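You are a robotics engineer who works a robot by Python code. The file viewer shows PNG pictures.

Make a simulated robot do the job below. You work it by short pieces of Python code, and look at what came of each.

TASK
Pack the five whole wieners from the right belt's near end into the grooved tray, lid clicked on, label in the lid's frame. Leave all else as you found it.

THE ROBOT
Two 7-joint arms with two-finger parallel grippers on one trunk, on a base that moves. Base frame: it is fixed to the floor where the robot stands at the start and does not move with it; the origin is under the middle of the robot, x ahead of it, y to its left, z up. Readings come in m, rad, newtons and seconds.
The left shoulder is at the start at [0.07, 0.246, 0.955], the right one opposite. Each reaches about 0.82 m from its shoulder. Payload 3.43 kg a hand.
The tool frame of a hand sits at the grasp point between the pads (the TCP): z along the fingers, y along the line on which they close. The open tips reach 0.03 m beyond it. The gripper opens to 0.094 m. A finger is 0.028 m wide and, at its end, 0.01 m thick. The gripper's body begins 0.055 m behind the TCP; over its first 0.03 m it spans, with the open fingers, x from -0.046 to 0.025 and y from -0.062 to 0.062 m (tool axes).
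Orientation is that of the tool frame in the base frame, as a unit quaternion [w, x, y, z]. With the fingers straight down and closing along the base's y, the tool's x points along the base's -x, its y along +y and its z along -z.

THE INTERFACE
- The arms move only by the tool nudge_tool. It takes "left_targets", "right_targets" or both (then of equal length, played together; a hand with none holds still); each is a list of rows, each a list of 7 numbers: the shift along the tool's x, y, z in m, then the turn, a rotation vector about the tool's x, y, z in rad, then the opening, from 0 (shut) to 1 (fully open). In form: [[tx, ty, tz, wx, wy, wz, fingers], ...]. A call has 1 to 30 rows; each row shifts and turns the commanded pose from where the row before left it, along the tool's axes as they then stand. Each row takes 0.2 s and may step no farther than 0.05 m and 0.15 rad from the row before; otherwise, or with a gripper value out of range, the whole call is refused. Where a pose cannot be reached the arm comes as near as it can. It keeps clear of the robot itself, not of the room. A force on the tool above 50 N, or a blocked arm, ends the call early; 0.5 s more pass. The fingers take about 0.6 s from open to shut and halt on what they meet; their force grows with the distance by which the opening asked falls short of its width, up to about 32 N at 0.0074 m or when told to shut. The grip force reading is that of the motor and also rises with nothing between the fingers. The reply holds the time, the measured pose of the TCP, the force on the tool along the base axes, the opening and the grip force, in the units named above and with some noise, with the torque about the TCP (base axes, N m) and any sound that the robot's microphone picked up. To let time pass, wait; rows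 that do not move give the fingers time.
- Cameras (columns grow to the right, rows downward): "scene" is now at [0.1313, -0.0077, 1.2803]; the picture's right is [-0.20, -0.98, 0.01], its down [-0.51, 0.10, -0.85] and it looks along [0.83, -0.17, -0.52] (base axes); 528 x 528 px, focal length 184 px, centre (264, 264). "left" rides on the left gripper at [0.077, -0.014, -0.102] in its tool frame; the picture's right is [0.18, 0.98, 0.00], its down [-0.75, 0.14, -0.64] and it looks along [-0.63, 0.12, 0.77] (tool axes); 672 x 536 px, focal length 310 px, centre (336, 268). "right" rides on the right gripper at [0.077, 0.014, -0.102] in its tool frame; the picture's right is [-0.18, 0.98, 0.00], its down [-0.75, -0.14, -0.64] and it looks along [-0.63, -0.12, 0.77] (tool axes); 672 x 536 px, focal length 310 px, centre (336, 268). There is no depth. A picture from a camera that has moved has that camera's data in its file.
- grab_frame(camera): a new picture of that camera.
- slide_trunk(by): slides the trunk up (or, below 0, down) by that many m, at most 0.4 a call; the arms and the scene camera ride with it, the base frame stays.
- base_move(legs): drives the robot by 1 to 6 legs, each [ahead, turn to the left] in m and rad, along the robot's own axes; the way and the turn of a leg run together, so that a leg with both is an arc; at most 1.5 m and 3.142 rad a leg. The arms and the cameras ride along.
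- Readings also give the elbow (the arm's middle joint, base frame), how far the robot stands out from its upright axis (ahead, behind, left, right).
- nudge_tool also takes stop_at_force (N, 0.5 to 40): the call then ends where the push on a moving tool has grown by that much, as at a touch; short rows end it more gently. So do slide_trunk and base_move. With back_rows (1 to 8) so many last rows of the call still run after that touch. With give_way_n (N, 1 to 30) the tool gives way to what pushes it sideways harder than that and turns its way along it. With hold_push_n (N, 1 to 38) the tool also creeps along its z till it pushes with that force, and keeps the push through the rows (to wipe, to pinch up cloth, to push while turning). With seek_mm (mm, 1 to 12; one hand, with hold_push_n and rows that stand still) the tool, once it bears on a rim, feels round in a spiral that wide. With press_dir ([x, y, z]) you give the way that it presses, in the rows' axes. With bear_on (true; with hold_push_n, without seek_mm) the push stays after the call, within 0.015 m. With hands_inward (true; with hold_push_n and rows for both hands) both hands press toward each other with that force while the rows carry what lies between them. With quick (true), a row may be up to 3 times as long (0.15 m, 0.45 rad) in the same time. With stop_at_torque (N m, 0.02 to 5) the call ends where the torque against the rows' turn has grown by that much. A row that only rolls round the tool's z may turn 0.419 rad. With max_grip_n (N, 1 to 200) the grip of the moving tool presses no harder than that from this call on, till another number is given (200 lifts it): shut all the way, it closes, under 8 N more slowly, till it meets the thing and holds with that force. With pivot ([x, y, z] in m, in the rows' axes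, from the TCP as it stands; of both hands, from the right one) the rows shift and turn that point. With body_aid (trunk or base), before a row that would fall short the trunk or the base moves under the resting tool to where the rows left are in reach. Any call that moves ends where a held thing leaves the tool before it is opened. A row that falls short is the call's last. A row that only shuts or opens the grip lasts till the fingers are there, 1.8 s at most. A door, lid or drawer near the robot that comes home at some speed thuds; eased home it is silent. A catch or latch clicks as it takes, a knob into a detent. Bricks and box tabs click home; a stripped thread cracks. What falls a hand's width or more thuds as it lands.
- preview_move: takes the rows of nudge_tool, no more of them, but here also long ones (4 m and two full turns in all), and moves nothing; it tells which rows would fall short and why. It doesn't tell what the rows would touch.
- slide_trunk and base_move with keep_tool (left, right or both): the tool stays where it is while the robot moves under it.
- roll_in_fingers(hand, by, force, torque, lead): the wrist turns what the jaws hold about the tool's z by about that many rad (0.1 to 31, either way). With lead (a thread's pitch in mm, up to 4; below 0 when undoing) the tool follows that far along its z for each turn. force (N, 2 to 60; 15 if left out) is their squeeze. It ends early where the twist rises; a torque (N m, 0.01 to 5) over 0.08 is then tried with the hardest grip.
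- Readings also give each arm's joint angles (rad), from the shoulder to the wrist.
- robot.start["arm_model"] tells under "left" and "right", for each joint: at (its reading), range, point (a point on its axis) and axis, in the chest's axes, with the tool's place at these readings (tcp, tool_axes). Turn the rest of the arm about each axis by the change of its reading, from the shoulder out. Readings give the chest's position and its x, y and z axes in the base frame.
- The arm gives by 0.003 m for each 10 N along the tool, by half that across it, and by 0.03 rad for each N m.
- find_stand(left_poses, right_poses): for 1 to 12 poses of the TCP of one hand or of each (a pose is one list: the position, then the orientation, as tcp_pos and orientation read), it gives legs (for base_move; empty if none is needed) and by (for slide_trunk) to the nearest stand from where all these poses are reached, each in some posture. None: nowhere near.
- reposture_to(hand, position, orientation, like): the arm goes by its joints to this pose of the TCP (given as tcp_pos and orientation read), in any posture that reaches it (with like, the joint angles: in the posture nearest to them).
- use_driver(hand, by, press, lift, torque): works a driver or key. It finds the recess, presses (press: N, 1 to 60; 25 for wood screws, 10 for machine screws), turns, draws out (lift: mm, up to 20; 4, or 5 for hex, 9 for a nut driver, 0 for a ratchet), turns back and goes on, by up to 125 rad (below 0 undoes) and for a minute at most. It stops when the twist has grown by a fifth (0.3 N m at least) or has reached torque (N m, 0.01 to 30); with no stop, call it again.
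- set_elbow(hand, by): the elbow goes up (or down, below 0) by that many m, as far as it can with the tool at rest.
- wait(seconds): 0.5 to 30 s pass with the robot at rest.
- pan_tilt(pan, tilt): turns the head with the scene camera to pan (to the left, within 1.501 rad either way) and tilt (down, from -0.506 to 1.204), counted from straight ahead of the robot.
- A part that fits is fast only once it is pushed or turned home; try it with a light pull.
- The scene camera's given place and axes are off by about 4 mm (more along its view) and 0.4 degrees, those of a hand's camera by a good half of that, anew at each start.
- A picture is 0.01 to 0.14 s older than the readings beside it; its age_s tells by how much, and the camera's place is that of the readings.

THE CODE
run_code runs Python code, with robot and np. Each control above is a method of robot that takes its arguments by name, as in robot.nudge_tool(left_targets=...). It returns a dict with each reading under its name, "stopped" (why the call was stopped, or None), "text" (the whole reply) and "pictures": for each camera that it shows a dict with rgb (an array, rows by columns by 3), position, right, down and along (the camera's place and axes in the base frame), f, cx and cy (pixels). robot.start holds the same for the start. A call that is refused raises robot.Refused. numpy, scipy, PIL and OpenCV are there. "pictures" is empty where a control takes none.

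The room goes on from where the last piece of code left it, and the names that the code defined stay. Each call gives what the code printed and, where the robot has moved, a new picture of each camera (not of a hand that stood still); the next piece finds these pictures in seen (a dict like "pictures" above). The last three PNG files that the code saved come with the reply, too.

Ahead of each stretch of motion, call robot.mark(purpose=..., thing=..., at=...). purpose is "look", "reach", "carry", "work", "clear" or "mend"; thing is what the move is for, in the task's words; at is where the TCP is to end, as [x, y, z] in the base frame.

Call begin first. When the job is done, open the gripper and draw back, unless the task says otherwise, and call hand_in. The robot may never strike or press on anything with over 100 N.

Request:
begin()

```text
The code runs in /workdir/runs/start0.
t: 0.0
left_tcp_pos: [0.4651, -0.0188, 1.1363]
left_orientation: [0.001, 0.001, 1.0, -0.001]
left_wrist_force: [-0.1, 0.0, -0.8]
left_torque: [0.02, -0.02, 0.0]
left_gripper_width: 0.0944
left_grip_force: 0.0
left_joint angles: [2.628, -0.278, 0.628, 0.656, 0.867, -2.482, 1.607]
left_elbow: [0.2288, 0.1499, 1.1834]
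right_tcp_pos: [0.4335, -0.3929, 1.1847]
right_orientation: [0.001, 0.002, 1.0, 0.0]
right_wrist_force: [0.2, 0.7, -1.1]
right_torque: [0.02, 0.01, -0.03]
right_gripper_width: 0.094
right_grip_force: 0.0
right_joint angles: [2.909, 0.066, -0.435, 0.998, 1.002, -2.466, 0.536]
right_elbow: [0.1622, -0.2802, 1.2295]
trunk travel left (down, up): [-0.535, 0.305]
robot x, y, heading: [-0.0003, -0.003, -0.0]
stands out: [0.515, 0.273, 0.321, 0.454]
chest position: [-0.0054, 0.0078, 0.9556]
chest axes: [[1.0, 0.0, 0.0059], [0.0, 1.0, -0.0082], [-0.0059, 0.0082, 0.9999]]
head pan, tilt: [-0.201, 0.559]
at 0 s; pictures: scene, right, left
```

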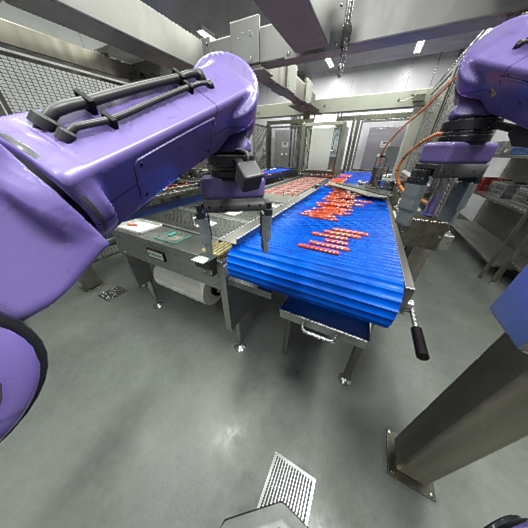

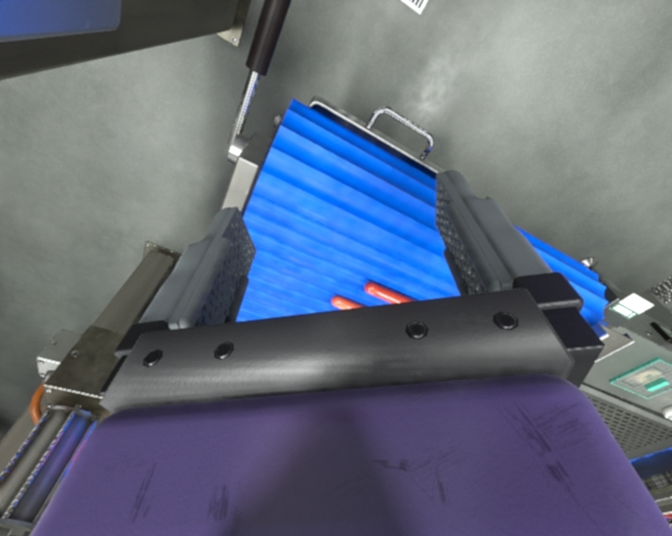

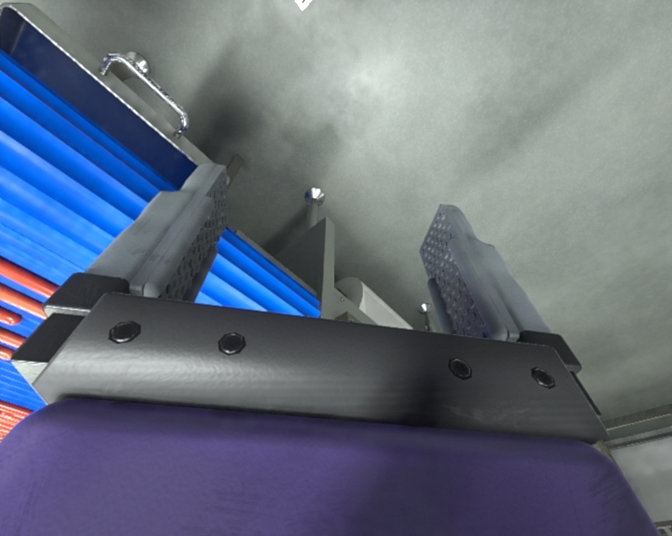

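```python
import numpy as np, cv2
from PIL import Image
print(robot.start.keys())
print(robot.start['arm_model'])
P=robot.start['pictures']
for k,p in P.items():
    print(k,{a:(b if a!='rgb' else b.shape) for a,b in p.items()})
def crop(p,x0,y0,x1,y1,s,name):
    im=p['rgb'] if isinstance(p,dict) else p
    c=Image.fromarray(np.asarray(im)[y0:y1,x0:x1]).resize((int((x1-x0)*s),int((y1-y0)*s)),Image.BICUBIC)
    c.save(name)
crop(P['scene'],100,160,280,310,6,'a.png')
crop(P['scene'],260,160,440,340,6,'b.png')
crop(P['right'],540,250,672,480,5,'c.png')
```

```text
dict_keys(['stopped', 'text', 't', 'left_tcp_pos', 'left_orientation', 'left_wrist_force', 'left_torque', 'left_gripper_width', 'left_grip_force', 'left_joint angles', 'left_elbow', 'right_tcp_pos', 'right_orientation', 'right_wrist_force', 'right_torque', 'right_gripper_width', 'right_grip_force', 'right_joint angles', 'right_elbow', 'trunk travel left (down, up)', 'robot x, y, heading', 'stands out', 'chest position', 'chest axes', 'head pan, tilt', 'pictures', 'arm_model'])
{'left': {'at': [2.62916, -0.27751, 0.62762, 0.65642, 0.86708, -2.48186, 1.60692], 'range': [[-1.15192, 2.96706], [-0.40143, 2.56563], [-2.56563, 2.56563], [0.03491, 2.51327], [-2.86234, 2.86234], [-2.86234, 2.86234], [-3.00197, 3.00197]], 'point': [[0.0756, 0.1692, -0.0009], [0.0756, 0.2384, -0.0003], [0.117, 0.214, 0.072], [0.232, 0.1405, 0.2247], [0.3071, 0.0882, 0.2876], [0.4795, -0.0402, 0.3621], [0.479, -0.0394, 0.3071]], 'axis': [[0.0, -1.0, -0.0082], [-0.8687, -0.004, 0.4953], [-0.4764, 0.2809, -0.8332], [0.62, 0.7792, -0.0919], [-0.7578, 0.5645, -0.3272], [-0.8605, 0.0257, 0.5087], [0.0094, -0.0141, 0.9999]], 'slides': [False, False, False, False, False, False, False], 'tcp': [0.4777, -0.0375, 0.1721], 'tool_axes': [[-1.0, 0.0016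, 0.0095], [0.0017, 0.9999, 0.0141], [-0.0094, 0.0141, -0.9999]]}, 'right': {'at': [2.91034, 0.06685, -0.43406, 0.99885, 1.00217, -2.46545, 0.53669], 'range': [[-1.15192, 2.96706], [-0.40143, 2.56563], [-2.56563, 2.56563], [0.03491, 2.51327], [-2.86234, 2.86234], [-2.86234, 2.86234], [-3.00197, 3.00197]], 'point': [[0.0756, -0.1849, -0.0038], [0.0756, -0.2541, -0.0044], [0.0959, -0.2606, 0.0798], [0.1694, -0.2881, 0.269], [0.2536, -0.3252, 0.3313], [0.4498, -0.4143, 0.404], [0.4492, -0.4135, 0.349]], 'axis': [[0.0, -1.0, -0.0082], [0.972, 0.0019, -0.235], [0.2344, -0.0747, 0.9693], [0.4231, 0.9055, -0.0325], [0.8628, -0.3917, 0.3195], [0.4361, -0.7372, -0.5161], [-0.0108, 0.015, -0.9998]], 'slides': [False, False, False, False, False, False, False], 'tcp': [0.4478, -0.4114, 0.214], 'tool_axes': [[-0.9999, 0.0014, 0.0108], [0.0016, 0.9999, 0.015], [-0.0108, 0.015, -0.9998]]}}
scene {'position': array([ 0.1313, -0.0077,  1.2803]), 'right': array([-0.2002, -0.9797,  0.0069]), 'down': array([-0.5135,  0.099 , -0.8524]), 'along': array([ 0.8344, -0.1742, -0.5229]), 'f': 184.2, 'cx': 264.0, 'cy': 264.0, 'age_s': 0.024, 'rgb': (528, 528, 3)}
right {'position': array([ 0.3577, -0.3781,  1.2855]), 'right': array([ 0.1866,  0.9824, -0.0029]), 'down': array([ 0.7529, -0.1411,  0.6429]), 'along': array([ 0.6312, -0.1222, -0.7659]), 'f': 310.5, 'cx': 336.0, 'cy': 268.0, 'age_s': 0.033, 'rgb': (536, 672, 3)}
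left {'position': array([ 0.3861, -0.0332,  1.2388]), 'right': array([-0.1817,  0.9833, -0.0017]), 'down': array([0.7525, 0.1402, 0.6434]), 'along': array([ 0.633 ,  0.1156, -0.7655]), 'f': 310.5, 'cx': 336.0, 'cy': 268.0, 'age_s': 0.03, 'rgb': (536, 672, 3)}
at 0 s; pictures: a.png, b.png, c.png
```

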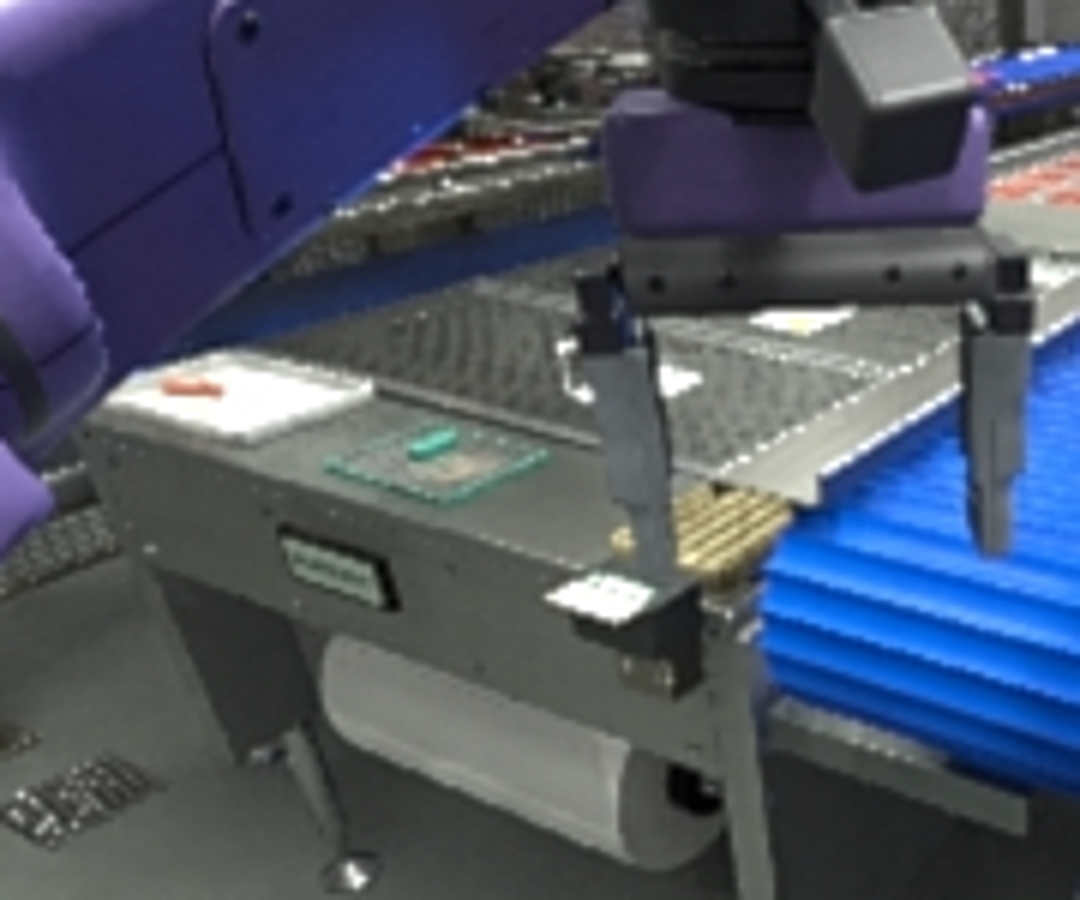

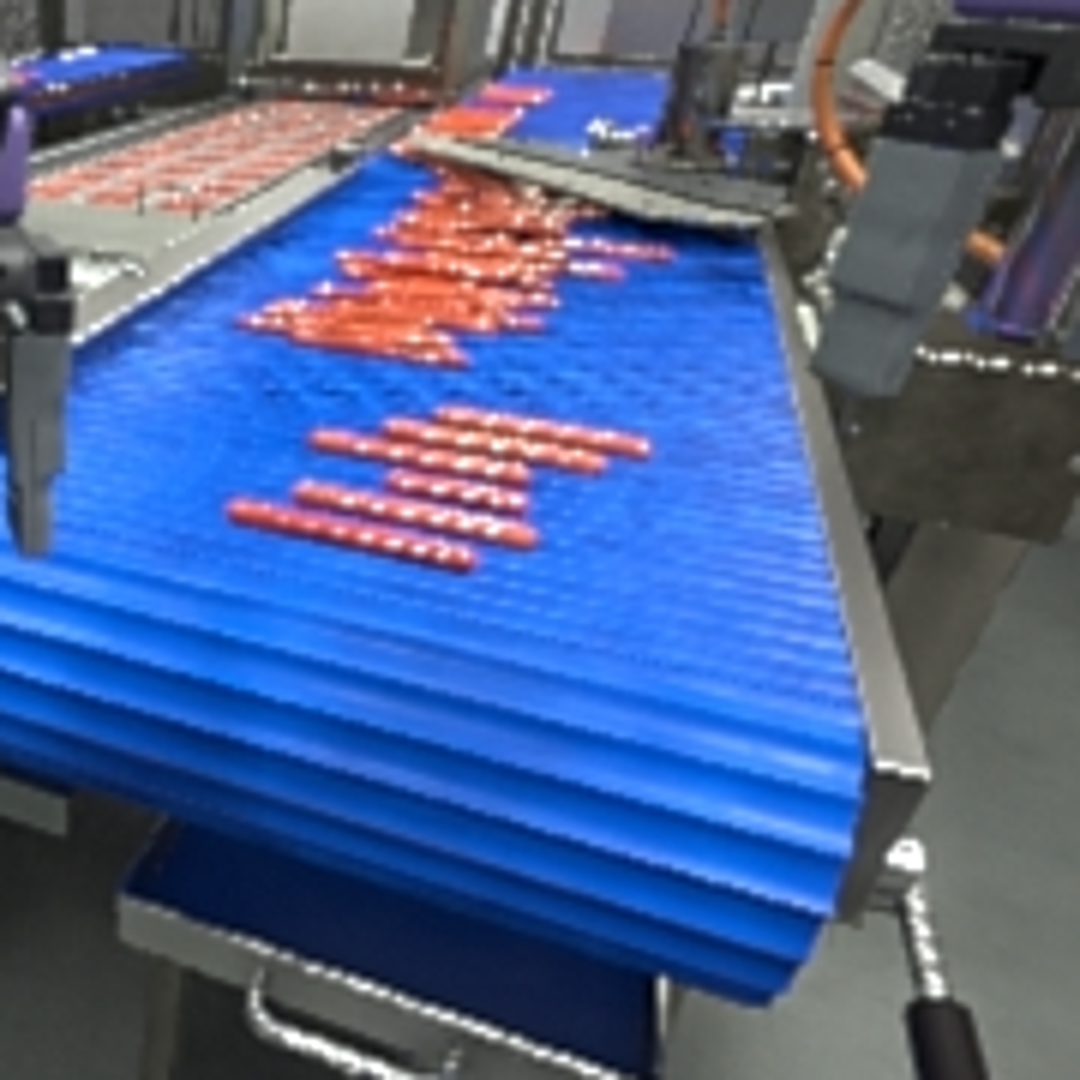

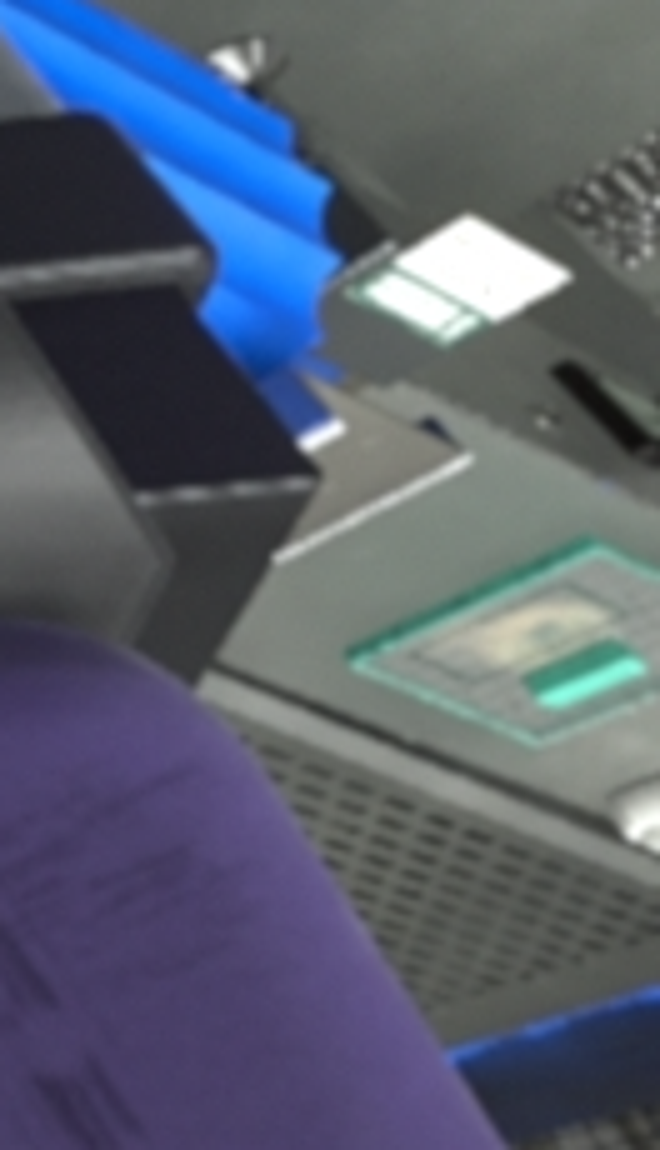

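```python
from scipy.spatial.transform import Rotation as R
np.set_printoptions(precision=4,suppress=True,linewidth=150)
def ray(p,u,v):
    d=np.array(p['along'])+np.array(p['right'])*(u-p['cx'])/p['f']+np.array(p['down'])*(v-p['cy'])/p['f']
    return np.array(p['position']),d/np.linalg.norm(d)
def tri(*obs):
    A=np.zeros((3,3));b=np.zeros(3);rs=[ray(*o) for o in obs]
    for o,d in rs:
        M=np.eye(3)-np.outer(d,d);A+=M;b+=M@o
    x=np.linalg.solve(A,b)
    return x,[round(float(np.linalg.norm(np.cross(x-o,d))),4) for o,d in rs]
def onz(p,u,v,z):
    o,d=ray(p,u,v);return o+d*(z-o[2])/d[2]
def proj(p,X):
    d=np.array(X)-p['position'];z=d@p['along']
    return np.array([p['cx']+p['f']*(d@p['right'])/z,p['cy']+p['f']*(d@p['down'])/z]).T
S0,R0,L0=P['scene'],P['right'],P['left']
a=lambda X,Y:(S0,100+X/6,160+Y/6)
b=lambda X,Y:(S0,260+X/6,160+Y/6)
c=lambda X,Y:(R0,540+X/5,250+Y/5)
print('label near left',tri(a(545,598),c(572,275)))
print('label near right',tri(a(615,625),c(467,213)))
print('lid near right',tri(a(447,503),c(590,543)))
print('lid far right',tri(a(551,455),c(350,660)))
print('lid handle',tri(a(433,440),c(590,682)))
print('wiener1 right end',tri(b(476,562),(R0,366,287)))
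print('wiener2 right end',tri(b(539,538),(R0,332,301)))
print('belt near right', tri(b(770,1003),(R0,293,100)))
crop(L0,0,220,130,450,5,'a.png')
crop(R0,300,250,450,330,6,'b.png')
```

```text
label near left (array([0.9425, 0.1789, 0.8394]), [0.0019, 0.0019])
label near right (array([0.8967, 0.1229, 0.8369]), [0.0031, 0.0031])
lid near right (array([1.1912, 0.3048, 0.8186]), [0.0026, 0.0026])
lid far right (array([1.2802, 0.218 , 0.8248]), [0.0024, 0.0024])
lid handle (array([1.2945, 0.3321, 0.843 ]), [0.0011, 0.0011])
wiener1 right end (array([ 0.6581, -0.3954,  0.9661]), [0.0041, 0.0041])
wiener2 right end (array([ 0.6735, -0.4471,  0.9696]), [0.004, 0.004])
belt near right (array([ 0.4335, -0.4573,  0.8225]), [0.0074, 0.0074])
at 0 s; pictures: a.png, b.png
```

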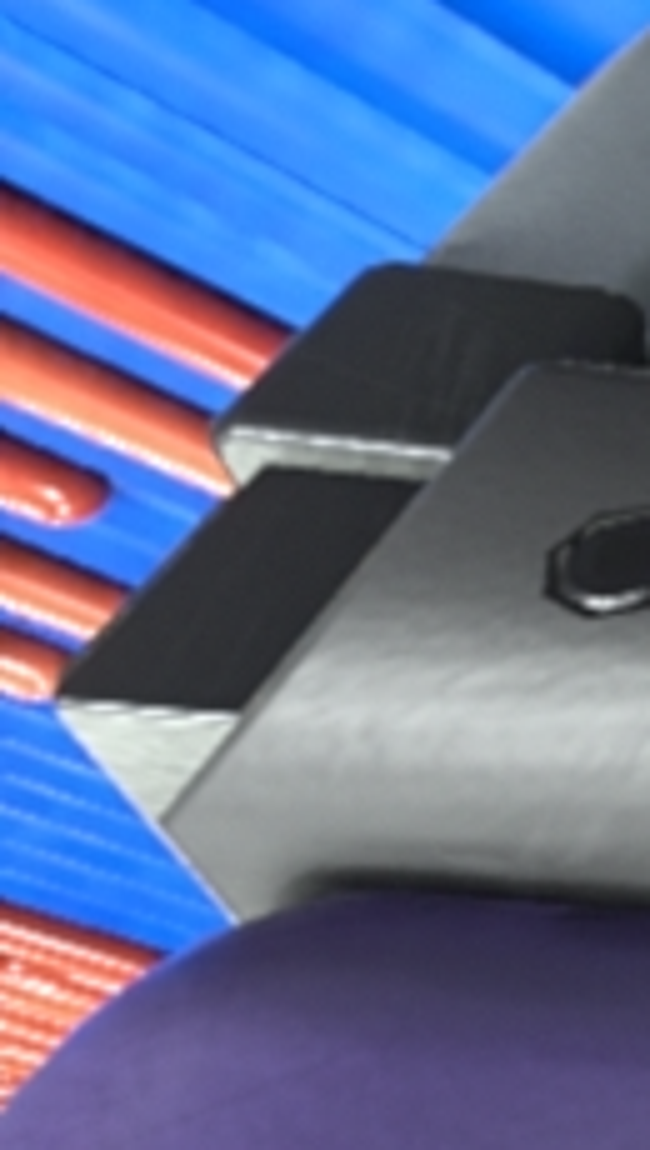

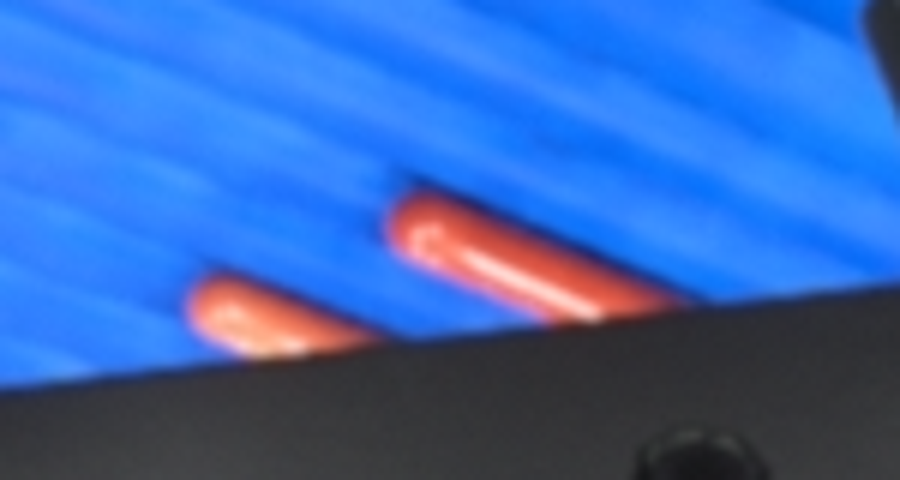

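```python
def ortho(p,z,x0,x1,y0,y1,res,name=None,grid=0.1,ang=0,org=(0,0)):
    # picture: up = +x', left = +y' (frame rotated by ang about org)
    xs=np.arange(x1,x0,-res);ys=np.arange(y1,y0,-res)
    Xp,Yp=np.meshgrid(xs,ys,indexing='ij')
    X=org[0]+np.cos(ang)*Xp-np.sin(ang)*Yp;Y=org[1]+np.sin(ang)*Xp+np.cos(ang)*Yp
    D=np.stack([X,Y,np.full_like(X,z)],-1)-p['position']
    zz=D@p['along']
    u=p['cx']+p['f']*(D@p['right'])/zz-0.5;v=p['cy']+p['f']*(D@p['down'])/zz-0.5
    u[zz<0]=-10
    im=cv2.remap(np.ascontiguousarray(p['rgb']),u.astype(np.float32),v.astype(np.float32),cv2.INTER_CUBIC)
    if grid:
        ov=im.copy()
        for gx in np.arange(np.ceil(x0/grid)*grid,x1,grid):
            r=int(round((x1-gx)/res));cv2.line(ov,(0,r),(im.shape[1],r),(255,255,0),1)
        for gy in np.arange(np.ceil(y0/grid)*grid,y1,grid):
            r=int(round((y1-gy)/res));cv2.line(ov,(r,0),(r,im.shape[0]),(255,255,0),1)
        im=cv2.addWeighted(im,0.7,ov,0.3,0)
        for gx in np.arange(np.ceil(x0/grid)*grid,x1,grid):
            r=int(round((x1-gx)/res));cv2.putText(im,'%.2f'%gx,(0,r-2),0,0.4,(255,255,0),1)
        for gy in np.arange(np.ceil(y0/grid)*grid,y1,grid):
            r=int(round((y1-gy)/res));cv2.putText(im,'%.2f'%gy,(r+2,12),0,0.4,(255,255,0),1)
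    if name: Image.fromarray(im).save(name)
    return im
ortho(S0,0.96,0.2,1.5,-0.9,0.5,0.0015,'a.png')
ortho(S0,0.82,0.5,1.8,-0.5,0.9,0.0015,'b.png')
ortho(S0,0.0,-0.3,2.2,-1.5,1.5,0.003,'c.png')
```

```text
at 0 s; pictures: a.png, b.png, c.png
```

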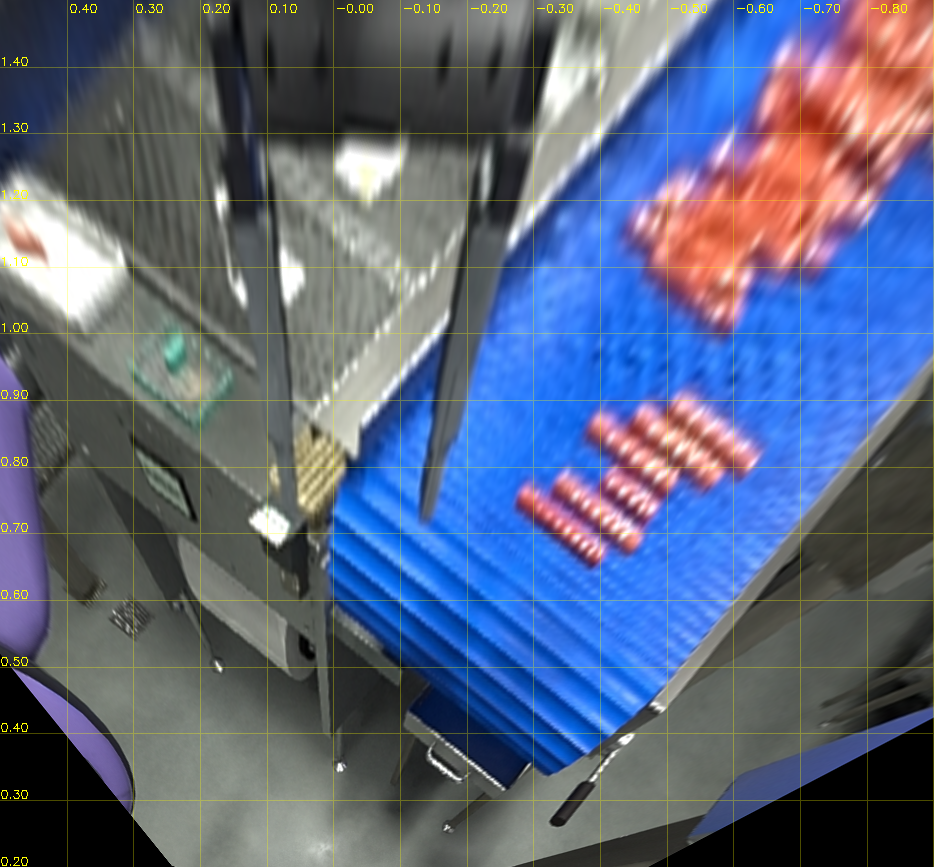

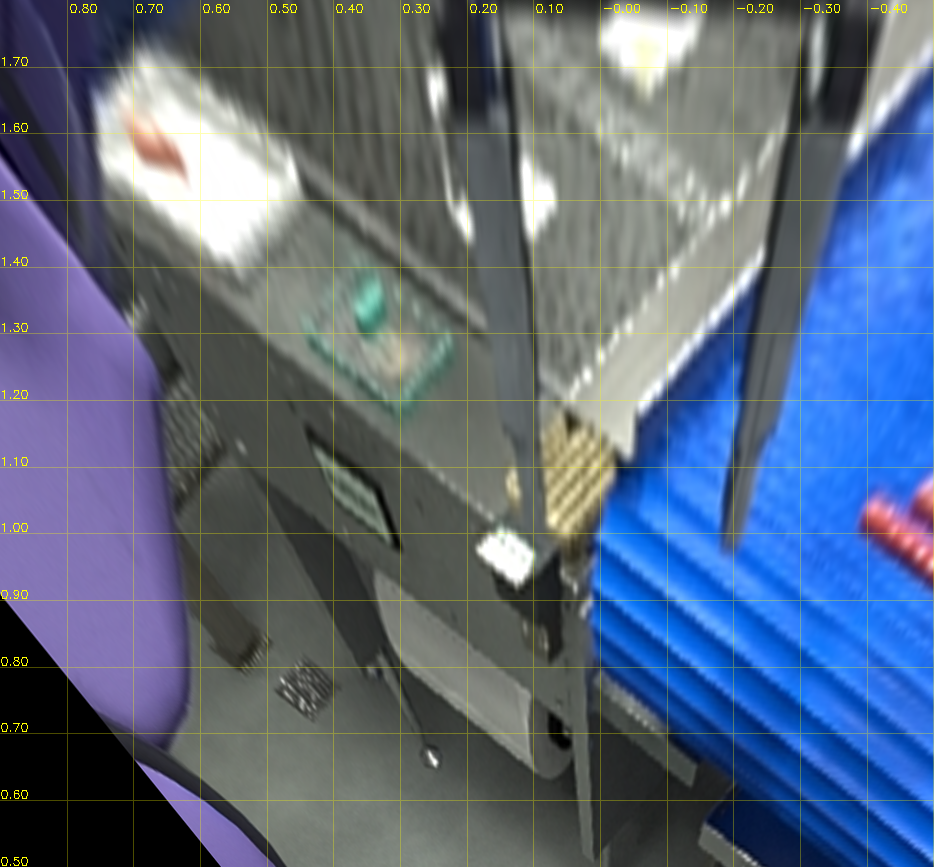

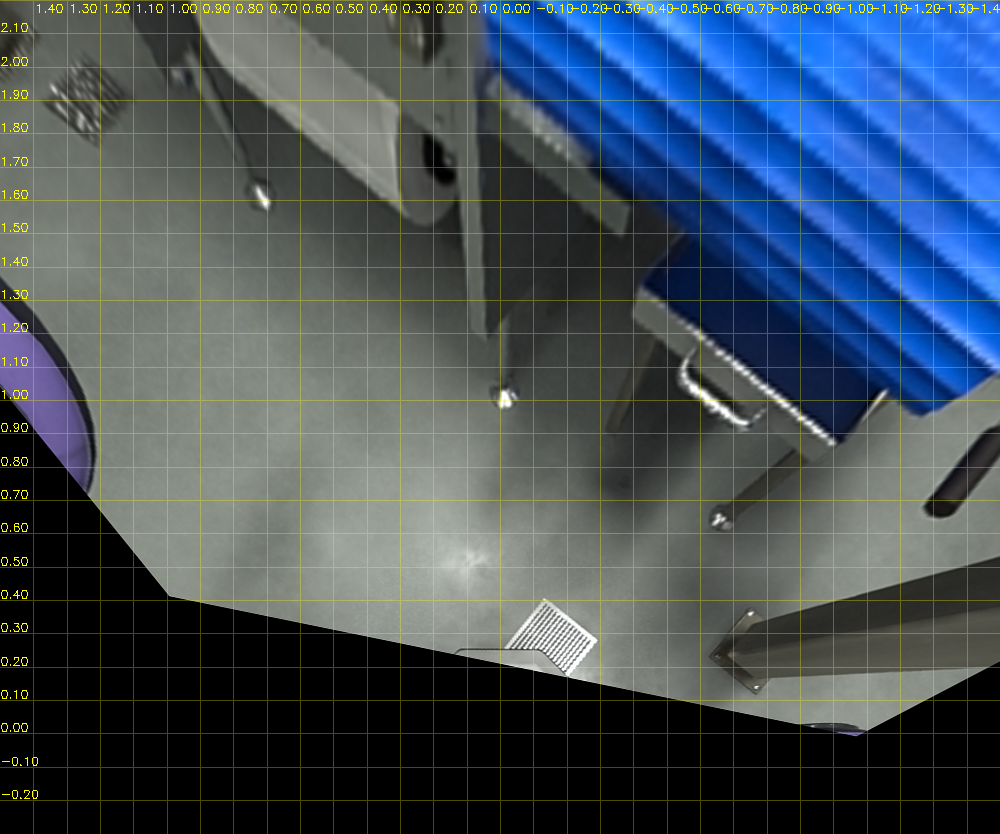

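```python
ANG=-0.696
def toM(X):
    X=np.array(X,float);c,s=np.cos(ANG),np.sin(ANG);Y=X.copy()
    Y[...,0]=c*X[...,0]+s*X[...,1];Y[...,1]=-s*X[...,0]+c*X[...,1];return Y
def toB(X):
    X=np.array(X,float);c,s=np.cos(ANG),np.sin(ANG);Y=X.copy()
    Y[...,0]=c*X[...,0]-s*X[...,1];Y[...,1]=s*X[...,0]+c*X[...,1];return Y
for n,o1,o2 in [('r0',b(770,1003),(R0,293,100)),('r0b',b(832,920),(R0,293,100)),('r1',b(832,920),(R0,281,122)),('r1b',b(858,850),(R0,281,122)),('r2',b(858,850),(R0,271,147)),('r2b',b(865,785),(R0,271,147)),
                ('lever',b(935,1000),(R0,257,70)),('handle',b(255,1020),(R0,432,140)),('drawer',b(660,1100),(R0,315,99)),('foot',(S0,241,349),(L0,315,195))]:
    X,e=tri(o1,o2);print(n,X,toM(X),e)
ortho(S0,0.96,0.4,1.3,-0.3,0.9,0.0012,'a.png',ang=ANG)
ortho(R0,0.95,0.4,1.3,-0.3,0.9,0.0012,'b.png',ang=ANG)
ortho(S0,0.83,0.5,1.1,0.5,1.4,0.001,'c.png',ang=ANG)
```

```text
r0 [ 0.4335 -0.4573  0.8225] [ 0.6259 -0.073   0.8225] [0.0074, 0.0074]
r0b [ 0.4193 -0.4449  0.9   ] [ 0.607  -0.0726  0.9   ] [0.0079, 0.0079]
r1 [ 0.4408 -0.4716  0.876 ] [ 0.6406 -0.0793  0.876 ] [0.0118, 0.0118]
r1b [ 0.4324 -0.4585  0.9288] [ 0.6258 -0.0747  0.9288] [0.0078, 0.0078]
r2 [ 0.4566 -0.4856  0.907 ] [ 0.6617 -0.0799  0.907 ] [0.0135, 0.0135]
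r2b [ 0.4503 -0.4713  0.9501] [ 0.6477 -0.073   0.9501] [0.0067, 0.0067]
lever [ 0.3871 -0.4809  0.8738] [ 0.6054 -0.1208  0.8738] [0.0079, 0.0079]
handle [ 0.5653 -0.2462  0.7011] [0.5917 0.1735 0.7011] [0.0071, 0.0071]
drawer [ 0.4531 -0.4392  0.7253] [ 0.6293 -0.0465  0.7253] [0.0105, 0.0105]
foot [ 1.0712 -0.0133 -0.1034] [ 0.8306  0.6766 -0.1034] [0.0038, 0.0038]
at 0 s; pictures: a.png, b.png, c.png
```

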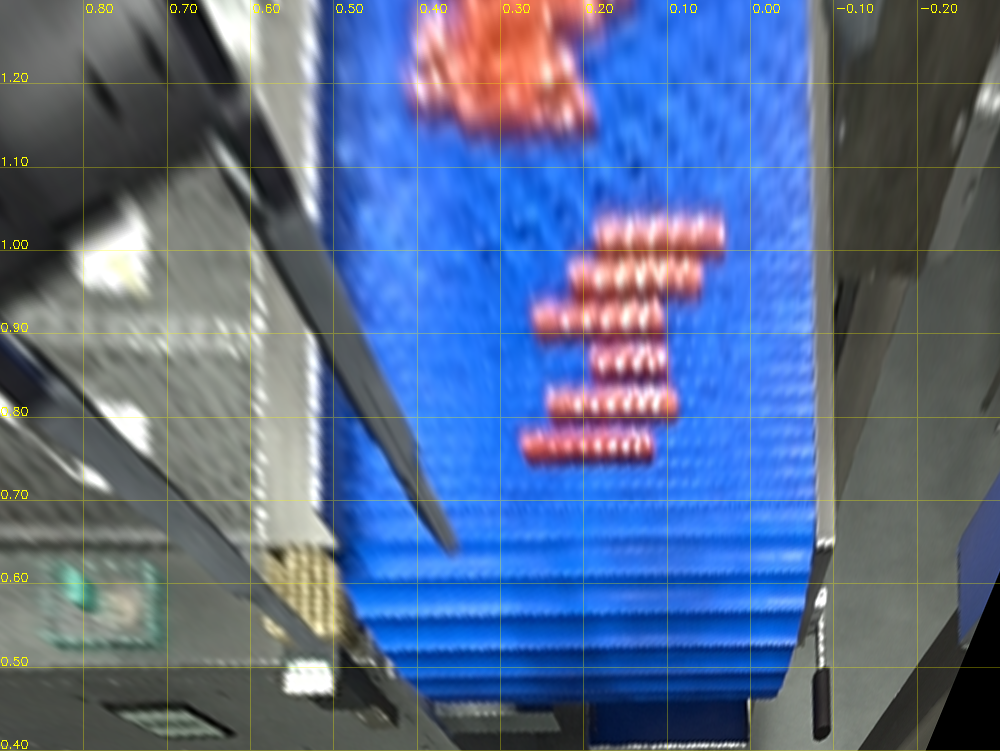

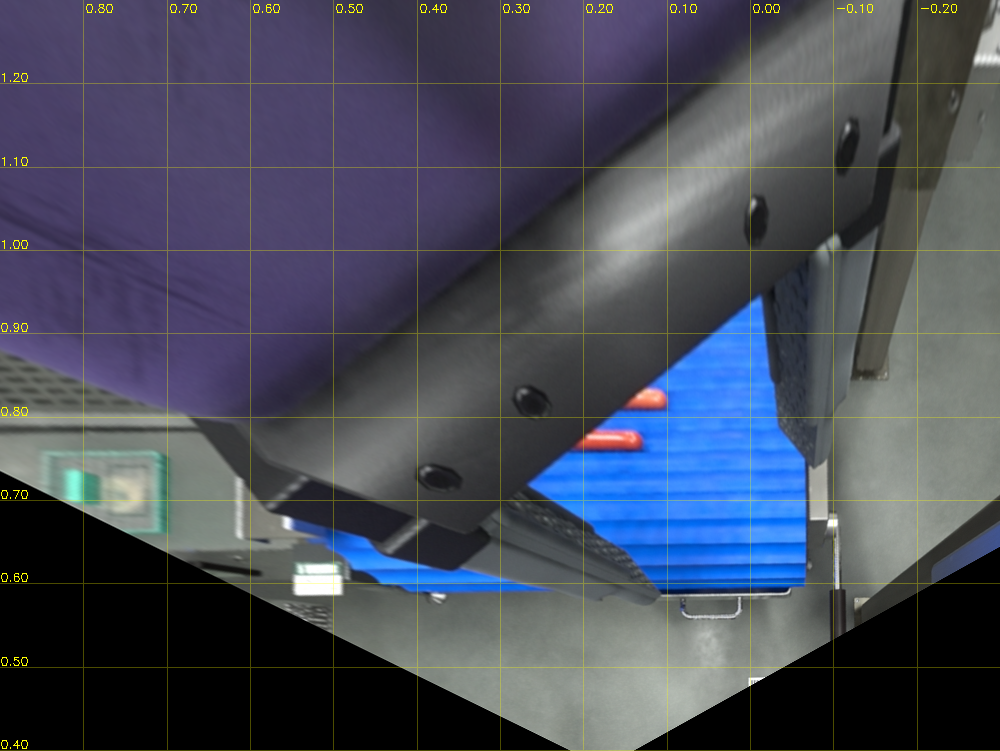

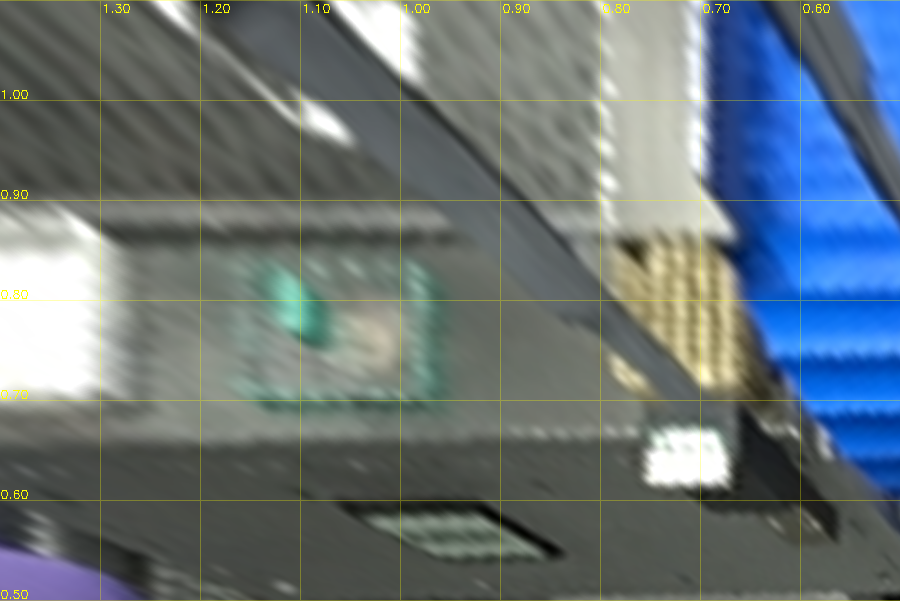

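```python
X,e=tri(a(712,478),c(472,458));print('rail near-left',toM(X),e)
AM=robot.start['arm_model']
def fk(hand,q,all_=False):
    m=AM[hand];Rr=np.eye(3);t=np.zeros(3);pts=[];axs=[]
    for i in range(7):
        p=np.array(m['point'][i]);ax=np.array(m['axis'][i]);ax=ax/np.linalg.norm(ax)
        pts.append(Rr@p+t);axs.append(Rr@ax)
        Ri=R.from_rotvec(ax*(q[i]-m['at'][i])).as_matrix()
        t=Rr@(p-Ri@p)+t;Rr=Rr@Ri
    T=Rr@np.array(m['tcp'])+t;A=Rr@np.array(m['tool_axes']).T
    return (T,A,np.array(pts),np.array(axs)) if all_ else (T,A)
def ik(hand,T,A,q0,it=150,null=0.05):
    rg=np.array(AM[hand]['range']);q=np.array(q0,float);mid=rg.mean(1);hw=(rg[:,1]-rg[:,0])/2
    for k in range(it):
        t,a_,pts,axs=fk(hand,q,True)
        e=np.r_[T-t,0.3*R.from_matrix(A@a_.T).as_rotvec()]
        J=np.vstack([np.cross(axs,t-pts).T,0.3*axs.T])
        Ji=J.T@np.linalg.inv(J@J.T+1e-4*np.eye(6))
        dq=Ji@e
        if k<it-30: dq+=(np.eye(7)-Ji@J)@(-null*((q-mid)/hw)**7)
        n=np.abs(dq).max()
        if n>0.15:dq*=0.15/n
        q=np.clip(q+dq,rg[:,0]+0.02,rg[:,1]-0.02)
    return q,np.linalg.norm(e),pts
def Rdown(yawM):
    # tool x at angle yawM (deg) in machine frame, z down
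    t=np.radians(yawM)+ANG;x=np.array([np.cos(t),np.sin(t),0]);z=np.array([0,0,-1.]);return np.c_[x,np.cross(z,x),z]
def test(cu,cv,hd,cz,hand,poses,q0=None):
    C=toB([cu,cv,cz]);Rc=R.from_euler('z',hd).as_matrix();q=AM[hand]['at'] if q0 is None else q0
    for n,p,yaw in poses:
        A=Rdown(yaw) if np.isscalar(yaw) else yaw
        q,e,pts=ik(hand,Rc.T@(toB(p)-C),Rc.T@A,q)
        W=toM(pts@Rc.T+C)
        print('  ',n,'err %.4f'%e,q.round(2),'sh',W[1].round(2),'elb',W[3].round(2),'d %.3f'%np.linalg.norm(W[5]-W[1]))
poses=[('w1',[0.765,0.2,0.98],270),('t',[0.79,0.69,0.86],180),('w6',[1.02,0.11,0.98],270),('tup',[0.79,0.78,1.05],180),('t',[0.79,0.78,0.86],180)]
for cu,cv,hd,cz in [(0.30,0.45,0,1.1),(0.30,0.5,0,1.15),(0.30,0.5,0.2,1.15),(0.28,0.45,0.3,1.15),(0.26,0.40,0.5,1.15),(0.3,0.55,-0.3,1.1)]:
    print(cu,cv,hd,cz,toB([cu,cv,0]));test(cu,cv,hd,cz,'right',poses)
```

```text
rail near-left [0.6495 0.5881 0.9604] [0.0022, 0.0022]
0.3 0.45 0 1.1 [0.5187 0.153  0.    ]
   w1 err 0.0000 [ 2.66 -0.28 -1.3   2.43  0.98 -1.11 -2.28] sh [0.52 0.3  1.1 ] elb [0.6  0.43 1.35] d 0.275
   t err 0.0000 [ 2.36 -0.11  0.25  1.63  0.06 -0.86  1.3 ] sh [0.52 0.3  1.1 ] elb [0.67 0.48 1.28] d 0.473
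   w6 err 0.0000 [ 2.58  0.56 -1.02  1.26  0.62 -1.35 -1.69] sh [0.52 0.3  1.1 ] elb [0.74 0.26 1.28] d 0.541
   tup err 0.0000 [ 2.4  -0.12  0.46  1.08  0.24 -1.6   1.65] sh [0.52 0.3  1.1 ] elb [0.66 0.48 1.29] d 0.566
   t err 0.0000 [ 2.06 -0.05  0.55  1.2  -0.24 -1.18  1.67] sh [0.52 0.3  1.1 ] elb [0.71 0.5  1.21] d 0.549
0.3 0.5 0 1.15 [0.5508 0.1914 0.    ]
   w1 err 0.0000 [ 2.7   0.02 -1.32  2.38  0.89 -0.85 -2.47] sh [0.52 0.35 1.15] elb [0.64 0.41 1.4 ] d 0.289
   t err 0.0000 [ 2.33 -0.15  0.13  1.78  0.15 -0.63  1.06] sh [0.52 0.35 1.15] elb [0.67 0.53 1.32] d 0.441
   w6 err 0.0000 [ 2.55  0.73 -1.01  1.15  0.57 -1.29 -1.77] sh [0.52 0.35 1.15] elb [0.75 0.27 1.3 ] d 0.556
   tup err 0.0000 [ 2.51 -0.06  0.39  1.42  0.16 -1.32  1.51] sh [0.52 0.35 1.15] elb [0.65 0.5  1.36] d 0.513
   t err 0.0000 [ 2.1  -0.02  0.42  1.42 -0.28 -0.92  1.56] sh [0.52 0.35 1.15] elb [0.71 0.54 1.27] d 0.513
0.3 0.5 0.2 1.15 [0.5508 0.1914 0.    ]
   w1 err 0.0000 [ 2.73  0.2  -1.67  2.35  0.9  -0.87 -2.65] sh [0.55 0.4  1.15] elb [0.68 0.43 1.4 ] d 0.298
   t err 0.0000 [ 2.41 -0.14 -0.11  1.99  0.53 -0.52  0.69] sh [0.55 0.4  1.15] elb [0.65 0.59 1.34] d 0.391
   w6 err 0.0000 [ 2.48  0.84 -1.46  1.15  1.04 -1.39 -2.03] sh [0.55 0.4  1.15] elb [0.8  0.34 1.28] d 0.557
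   tup err 0.0000 [ 2.7  -0.05  0.09  1.68  0.33 -1.18  1.32] sh [0.55 0.4  1.15] elb [0.63 0.53 1.39] d 0.461
   t err 0.0000 [ 2.28  0.    0.13  1.68 -0.01 -0.7   1.32] sh [0.55 0.4  1.15] elb [0.7  0.59 1.31] d 0.461
0.28 0.45 0.3 1.15 [0.5034 0.1658 0.    ]
   w1 err 0.0000 [ 2.7   0.19 -1.68  2.38  0.95 -0.88 -2.59] sh [0.53 0.38 1.15] elb [0.67 0.43 1.4 ] d 0.291
   t err 0.0000 [ 2.35 -0.13 -0.2   1.88  0.62 -0.61  0.69] sh [0.53 0.38 1.15] elb [0.63 0.58 1.33] d 0.416
   w6 err 0.0000 [ 2.46  0.86 -1.53  1.17  1.11 -1.41 -2.01] sh [0.53 0.38 1.15] elb [0.79 0.33 1.27] d 0.554
   tup err 0.0000 [ 2.61 -0.09 -0.06  1.55  0.46 -1.24  1.27] sh [0.53 0.38 1.15] elb [0.61 0.53 1.38] d 0.488
   t err 0.0000 [ 2.22  0.01  0.02  1.55  0.16 -0.77  1.24] sh [0.53 0.38 1.15] elb [0.67 0.58 1.3 ] d 0.488
0.26 0.4 0.5 1.15 [0.456  0.1403 0.    ]
   w1 err 0.0000 [ 2.69  0.31 -1.85  2.34  1.02 -0.93 -2.61] sh [0.52 0.38 1.15] elb [0.67 0.44 1.39] d 0.300
   t err 0.0000 [ 2.28 -0.1  -0.45  1.86  0.93 -0.71  0.5 ] sh [0.52 0.38 1.15] elb [0.6  0.61 1.31] d 0.421
   w6 err 0.0000 [ 2.42  1.03 -1.79  1.1   1.42 -1.56 -2.02] sh [0.52 0.38 1.15] elb [0.8  0.35 1.24] d 0.564
   tup err 0.0000 [ 2.53 -0.16 -0.43  1.53  0.77 -1.31  1.09] sh [0.52 0.38 1.15] elb [0.56 0.56 1.36] d 0.492
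   t err 0.0000 [ 2.19  0.   -0.28  1.53  0.56 -0.81  0.97] sh [0.52 0.38 1.15] elb [0.63 0.61 1.29] d 0.492
0.3 0.55 -0.3 1.1 [0.5829 0.2297 0.    ]
   w1 err 0.0000 [ 2.72 -0.17 -1.02  2.2   0.86 -1.08 -2.21] sh [0.47 0.34 1.1 ] elb [0.58 0.42 1.35] d 0.339
   t err 0.0000 [ 2.33 -0.12  0.45  1.62 -0.14 -0.89  1.31] sh [0.47 0.34 1.1 ] elb [0.66 0.47 1.27] d 0.474
   w6 err 0.0000 [ 2.28  1.01  0.37  0.72 -0.36 -1.8  -1.14] sh [0.47 0.34 1.1 ] elb [0.69 0.18 1.18] d 0.605
   tup err 0.0000 [ 2.33 -0.1   0.83  1.12 -0.04 -1.66  1.7 ] sh [0.47 0.34 1.1 ] elb [0.65 0.47 1.28] d 0.560
   t err 0.0000 [ 1.97 -0.06  0.85  1.24 -0.52 -1.28  1.72] sh [0.47 0.34 1.1 ] elb [0.71 0.49 1.19] d 0.543
at 0 s; pictures: none, as the robot has not moved
```

```python
from scipy.optimize import least_squares
def drive(s,legs):
    x,y,h=s
    for d,t in legs:
        if abs(t)<1e-6: x+=d*np.cos(h);y+=d*np.sin(h)
        else:
            r=d/t;x+=r*(np.sin(h+t)-np.sin(h));y-=r*(np.cos(h+t)-np.cos(h));h+=t
    return np.array([x,y,h])
GOAL=np.r_[toB([0.31,0.54,0])[:2],-0.33];print(GOAL)
mk=lambda p:[[0.10,p[0]],[p[1],0],[0.10,p[2]]]
s=least_squares(lambda p:drive([0,-0.003,0],mk(p))-GOAL,[0.4,0.45,-0.7]);print(mk(s.x))
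for d in [0.1,0.15,0.2,0.25,0.3,0.35]:
    st=drive([0,0,0],[[0.1,s.x[0]],[d,0]]);Rz=R.from_euler('z',st[2]).as_matrix()
    out=[]
    for cam in (L0,R0):
        c2=dict(cam);c2['position']=Rz@cam['position']+[st[0],st[1],0]
        for k in('right','down','along'):c2[k]=Rz@cam[k]
        out.append([proj(c2,toB(p)).round().tolist() for p in([0.63,0.71,0.84],[0.79,0.73,0.84],[0.78,1.07,0.83])])
    print(d,out)
test(0.31,0.54,-0.33,1.14,'right',[('w1',[0.765,0.2,0.98],90),('t',[0.79,0.69,0.86],180),('w6',[1.02,0.11,0.98],90),('w6up',[1.02,0.11,1.06],90),('tup',[0.79,0.78,1.05],180),('t',[0.79,0.78,0.86],180)])
test(0.31,0.54,-0.33,1.14,'left',[('lid',[0.78,1.08,0.86],180),('t',[0.79,0.73,0.88],90),('t',[0.79,0.73,0.88],270)])
```

```text
[ 0.5841  0.2156 -0.33  ]
[[0.1, np.float64(0.45375147022337187)], [np.float64(0.4341783884956709), 0], [0.1, np.float64(-0.7837514702233719)]]
0.1 [[[154.0, 239.0], [77.0, 267.0], [191.0, 370.0]], [[438.0, 246.0], [366.0, 290.0], [438.0, 364.0]]]
0.15 [[[147.0, 211.0], [66.0, 243.0], [189.0, 358.0]], [[439.0, 222.0], [363.0, 271.0], [438.0, 353.0]]]
0.2 [[[140.0, 178.0], [53.0, 215.0], [186.0, 345.0]], [[439.0, 195.0], [359.0, 251.0], [439.0, 340.0]]]
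0.25 [[[131.0, 141.0], [39.0, 184.0], [183.0, 331.0]], [[440.0, 165.0], [355.0, 227.0], [439.0, 327.0]]]
0.3 [[[121.0, 97.0], [22.0, 147.0], [180.0, 315.0]], [[441.0, 129.0], [351.0, 201.0], [440.0, 313.0]]]
0.35 [[[109.0, 44.0], [2.0, 105.0], [176.0, 297.0]], [[442.0, 88.0], [345.0, 171.0], [441.0, 297.0]]]
   w1 err 0.0000 [ 2.62 -0.19 -0.95  2.26  1.   -0.98  0.81] sh [0.47 0.33 1.14] elb [0.61 0.42 1.38] d 0.323
   t err 0.0000 [ 2.18 -0.13  0.52  1.55 -0.32 -0.87  1.43] sh [0.47 0.33 1.14] elb [0.69 0.47 1.28] d 0.488
   w6 err 0.0000 [ 2.29  0.72 -0.27  0.86  0.19 -1.47  1.71] sh [0.47 0.33 1.14] elb [0.71 0.21 1.25] d 0.592
   w6up err 0.0000 [ 2.37  0.66 -0.34  0.76  0.34 -1.7   1.77] sh [0.47 0.33 1.14] elb [0.7  0.22 1.27] d 0.602
   tup err 0.0000 [ 2.23 -0.13  0.9   1.12 -0.16 -1.6   1.73] sh [0.47 0.33 1.14] elb [0.67 0.47 1.29] d 0.561
   t err 0.0000 [ 1.81 -0.11  0.93  1.14 -0.67 -1.31  1.77] sh [0.47 0.33 1.14] elb [0.71 0.48 1.18] d 0.558
   lid err 0.0000 [ 1.95  0.38  0.31  1.03 -0.19 -1.15  0.  ] sh [0.3  0.79 1.14] elb [0.51 0.98 1.21] d 0.572
   t err 0.0000 [ 2.01  0.08  0.81  1.47 -0.64 -1.14 -0.6 ] sh [0.3  0.79 1.14] elb [0.55 0.89 1.24] d 0.503
   t err 0.0204 [ 0.72 -0.06  2.51  1.47 -1.43 -2.84 -2.98] sh [0.3  0.79 1.14] elb [0.5  0.83 0.94] d 0.503
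at 0 s; pictures: none, as the robot has not moved
```

```python
def show(r,hands=('left','right')):
    print('t',r['t'],'stopped:',r['stopped'])
    for h in hands:
        if h+'_tcp_pos' in r:
            print(' ',h,'M',toM(r[h+'_tcp_pos']),'F',r[h+'_wrist_force'],'T',r[h+'_torque'],'w',r[h+'_gripper_width'],'g',r[h+'_grip_force'],'q',r[h+'_joint angles'],'elb',toM(r[h+'_elbow']).round(2))
    for k in r:
        if 'sound' in k or 'heard' in k: print('  ',k,r[k])
robot.mark(purpose='reach',thing='wieners on the right belt',at=toB([0.855,0.328,1.185]).tolist())
r=robot.slide_trunk(by=0.18,keep_tool='both');print(r['text'])
if r['stopped'] is None:
    r=robot.base_move(legs=[[0.1,0.454],[0.30,0]]);print(r['text'])
```

```text
t: 3.1
left_tcp_pos: [0.4653, -0.0183, 1.1344]
left_orientation: [0.001, 0.002, 1.0, -0.002]
left_wrist_force: [0.3, -0.6, -0.6]
left_torque: [-0.02, -0.01, 0.03]
left_gripper_width: 0.0944
left_grip_force: 0.1
left_joint angles: [2.752, -0.26, 0.581, 1.361, 0.443, -1.576, 1.1]
left_elbow: [0.1989, 0.1544, 1.3782]
right_tcp_pos: [0.4325, -0.3928, 1.1838]
right_orientation: [0.0, 0.002, 1.0, -0.001]
right_wrist_force: [-0.1, -0.5, -0.2]
right_torque: [-0.03, 0.02, 0.02]
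right_gripper_width: 0.094
right_grip_force: 0.0
right_joint angles: [2.913, -0.122, -0.593, 1.672, 0.73, -1.623, -0.133]
right_elbow: [0.1578, -0.2298, 1.4079]
trunk travel left (down, up): [-0.715, 0.125]
robot x, y, heading: [-0.0003, -0.003, -0.0]
stands out: [0.522, 0.272, 0.331, 0.455]
chest position: [-0.0003, 0.0178, 1.1339]
chest axes: [[1.0, 0.0, 0.0006], [0.0, 0.9999, -0.0165], [-0.0006, 0.0165, 0.9999]]
head pan, tilt: [-0.201, 0.557]
t: 7.7
left_tcp_pos: [0.797, 0.3444, 1.1345]
left_orientation: [-0.002, -0.226, 0.974, -0.001]
left_wrist_force: [-0.5, -0.1, 0.1]
left_torque: [-0.01, 0.02, 0.02]
left_gripper_width: 0.0944
left_grip_force: 0.3
left_joint angles: [2.77, -0.148, 0.648, 1.459, 0.332, -1.538, 1.136]
left_elbow: [0.458, 0.4068, 1.389]
right_tcp_pos: [0.9333, -0.0049, 1.1836]
right_orientation: [0.0, -0.225, 0.974, -0.001]
right_wrist_force: [-0.3, -0.2, -1.4]
right_torque: [0.0, 0.03, -0.01]
right_gripper_width: 0.094
right_grip_force: 0.0
right_joint angles: [2.974, -0.18, -0.572, 1.73, 0.738, -1.628, -0.115]
right_elbow: [0.5875, 0.0276, 1.414]
trunk travel left (down, up): [-0.715, 0.125]
robot x, y, heading: [0.3654, 0.1538, 0.453]
stands out: [0.528, 0.272, 0.309, 0.455]
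chest position: [0.3789, 0.1614, 1.1369]
chest axes: [[0.8976, 0.4406, -0.0131], [-0.4406, 0.8977, -0.0004], [0.0116, 0.0062, 0.9999]]
head pan, tilt: [-0.201, 0.557]
at 8 s; pictures: scene, right, left
```

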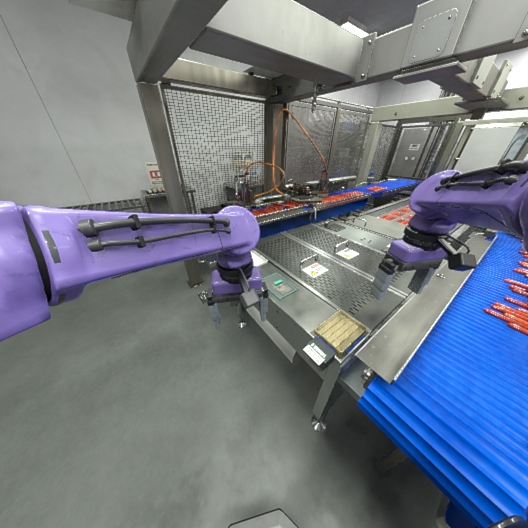

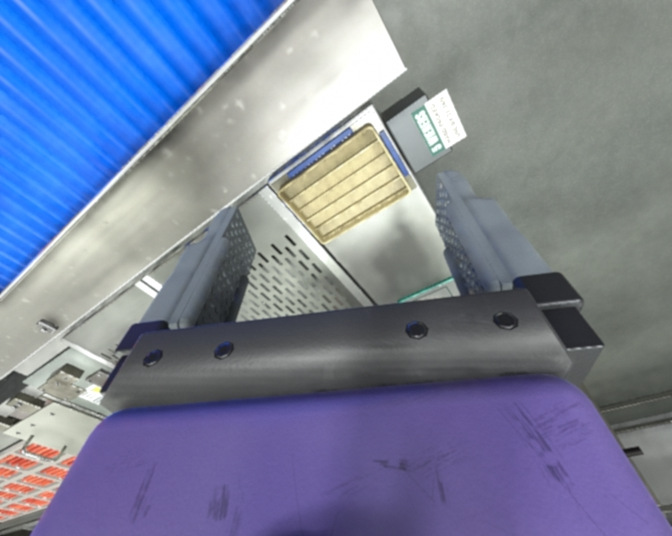

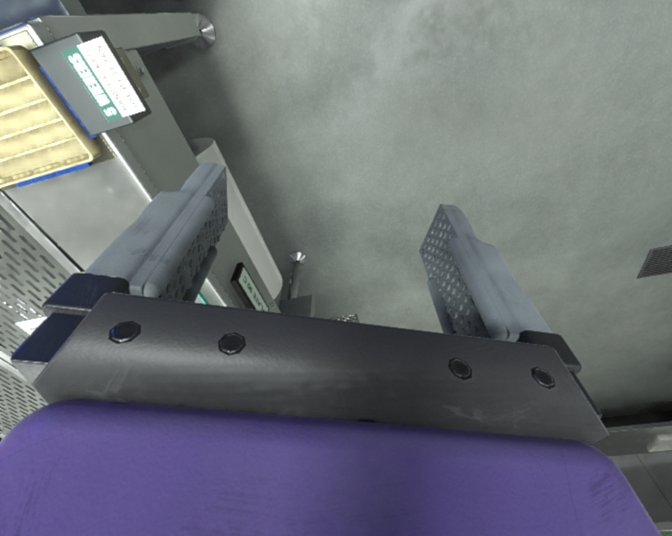

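```python
def grab(cam,n=4):
    ims=[];ps=[]
    for i in range(n):
        p=robot.grab_frame(camera=cam)['pictures'][cam];ims.append(p['rgb'].astype(np.float32));ps.append(p)
    p=dict(p);p['rgb']=np.clip(np.mean(ims,0)+0.5,0,255).astype(np.uint8)
    for k in('position','right','down','along'):p[k]=np.mean([q[k] for q in ps],0)
    return p
S1,R1,L1=seen['scene'],seen['right'],seen['left']
crop(R1,260,70,480,260,5,'a.png')
crop(L1,0,10,180,210,5,'b.png')
crop(S1,255,260,405,390,7,'c.png')
```

```text
at 8 s; pictures: a.png, b.png, c.png
```

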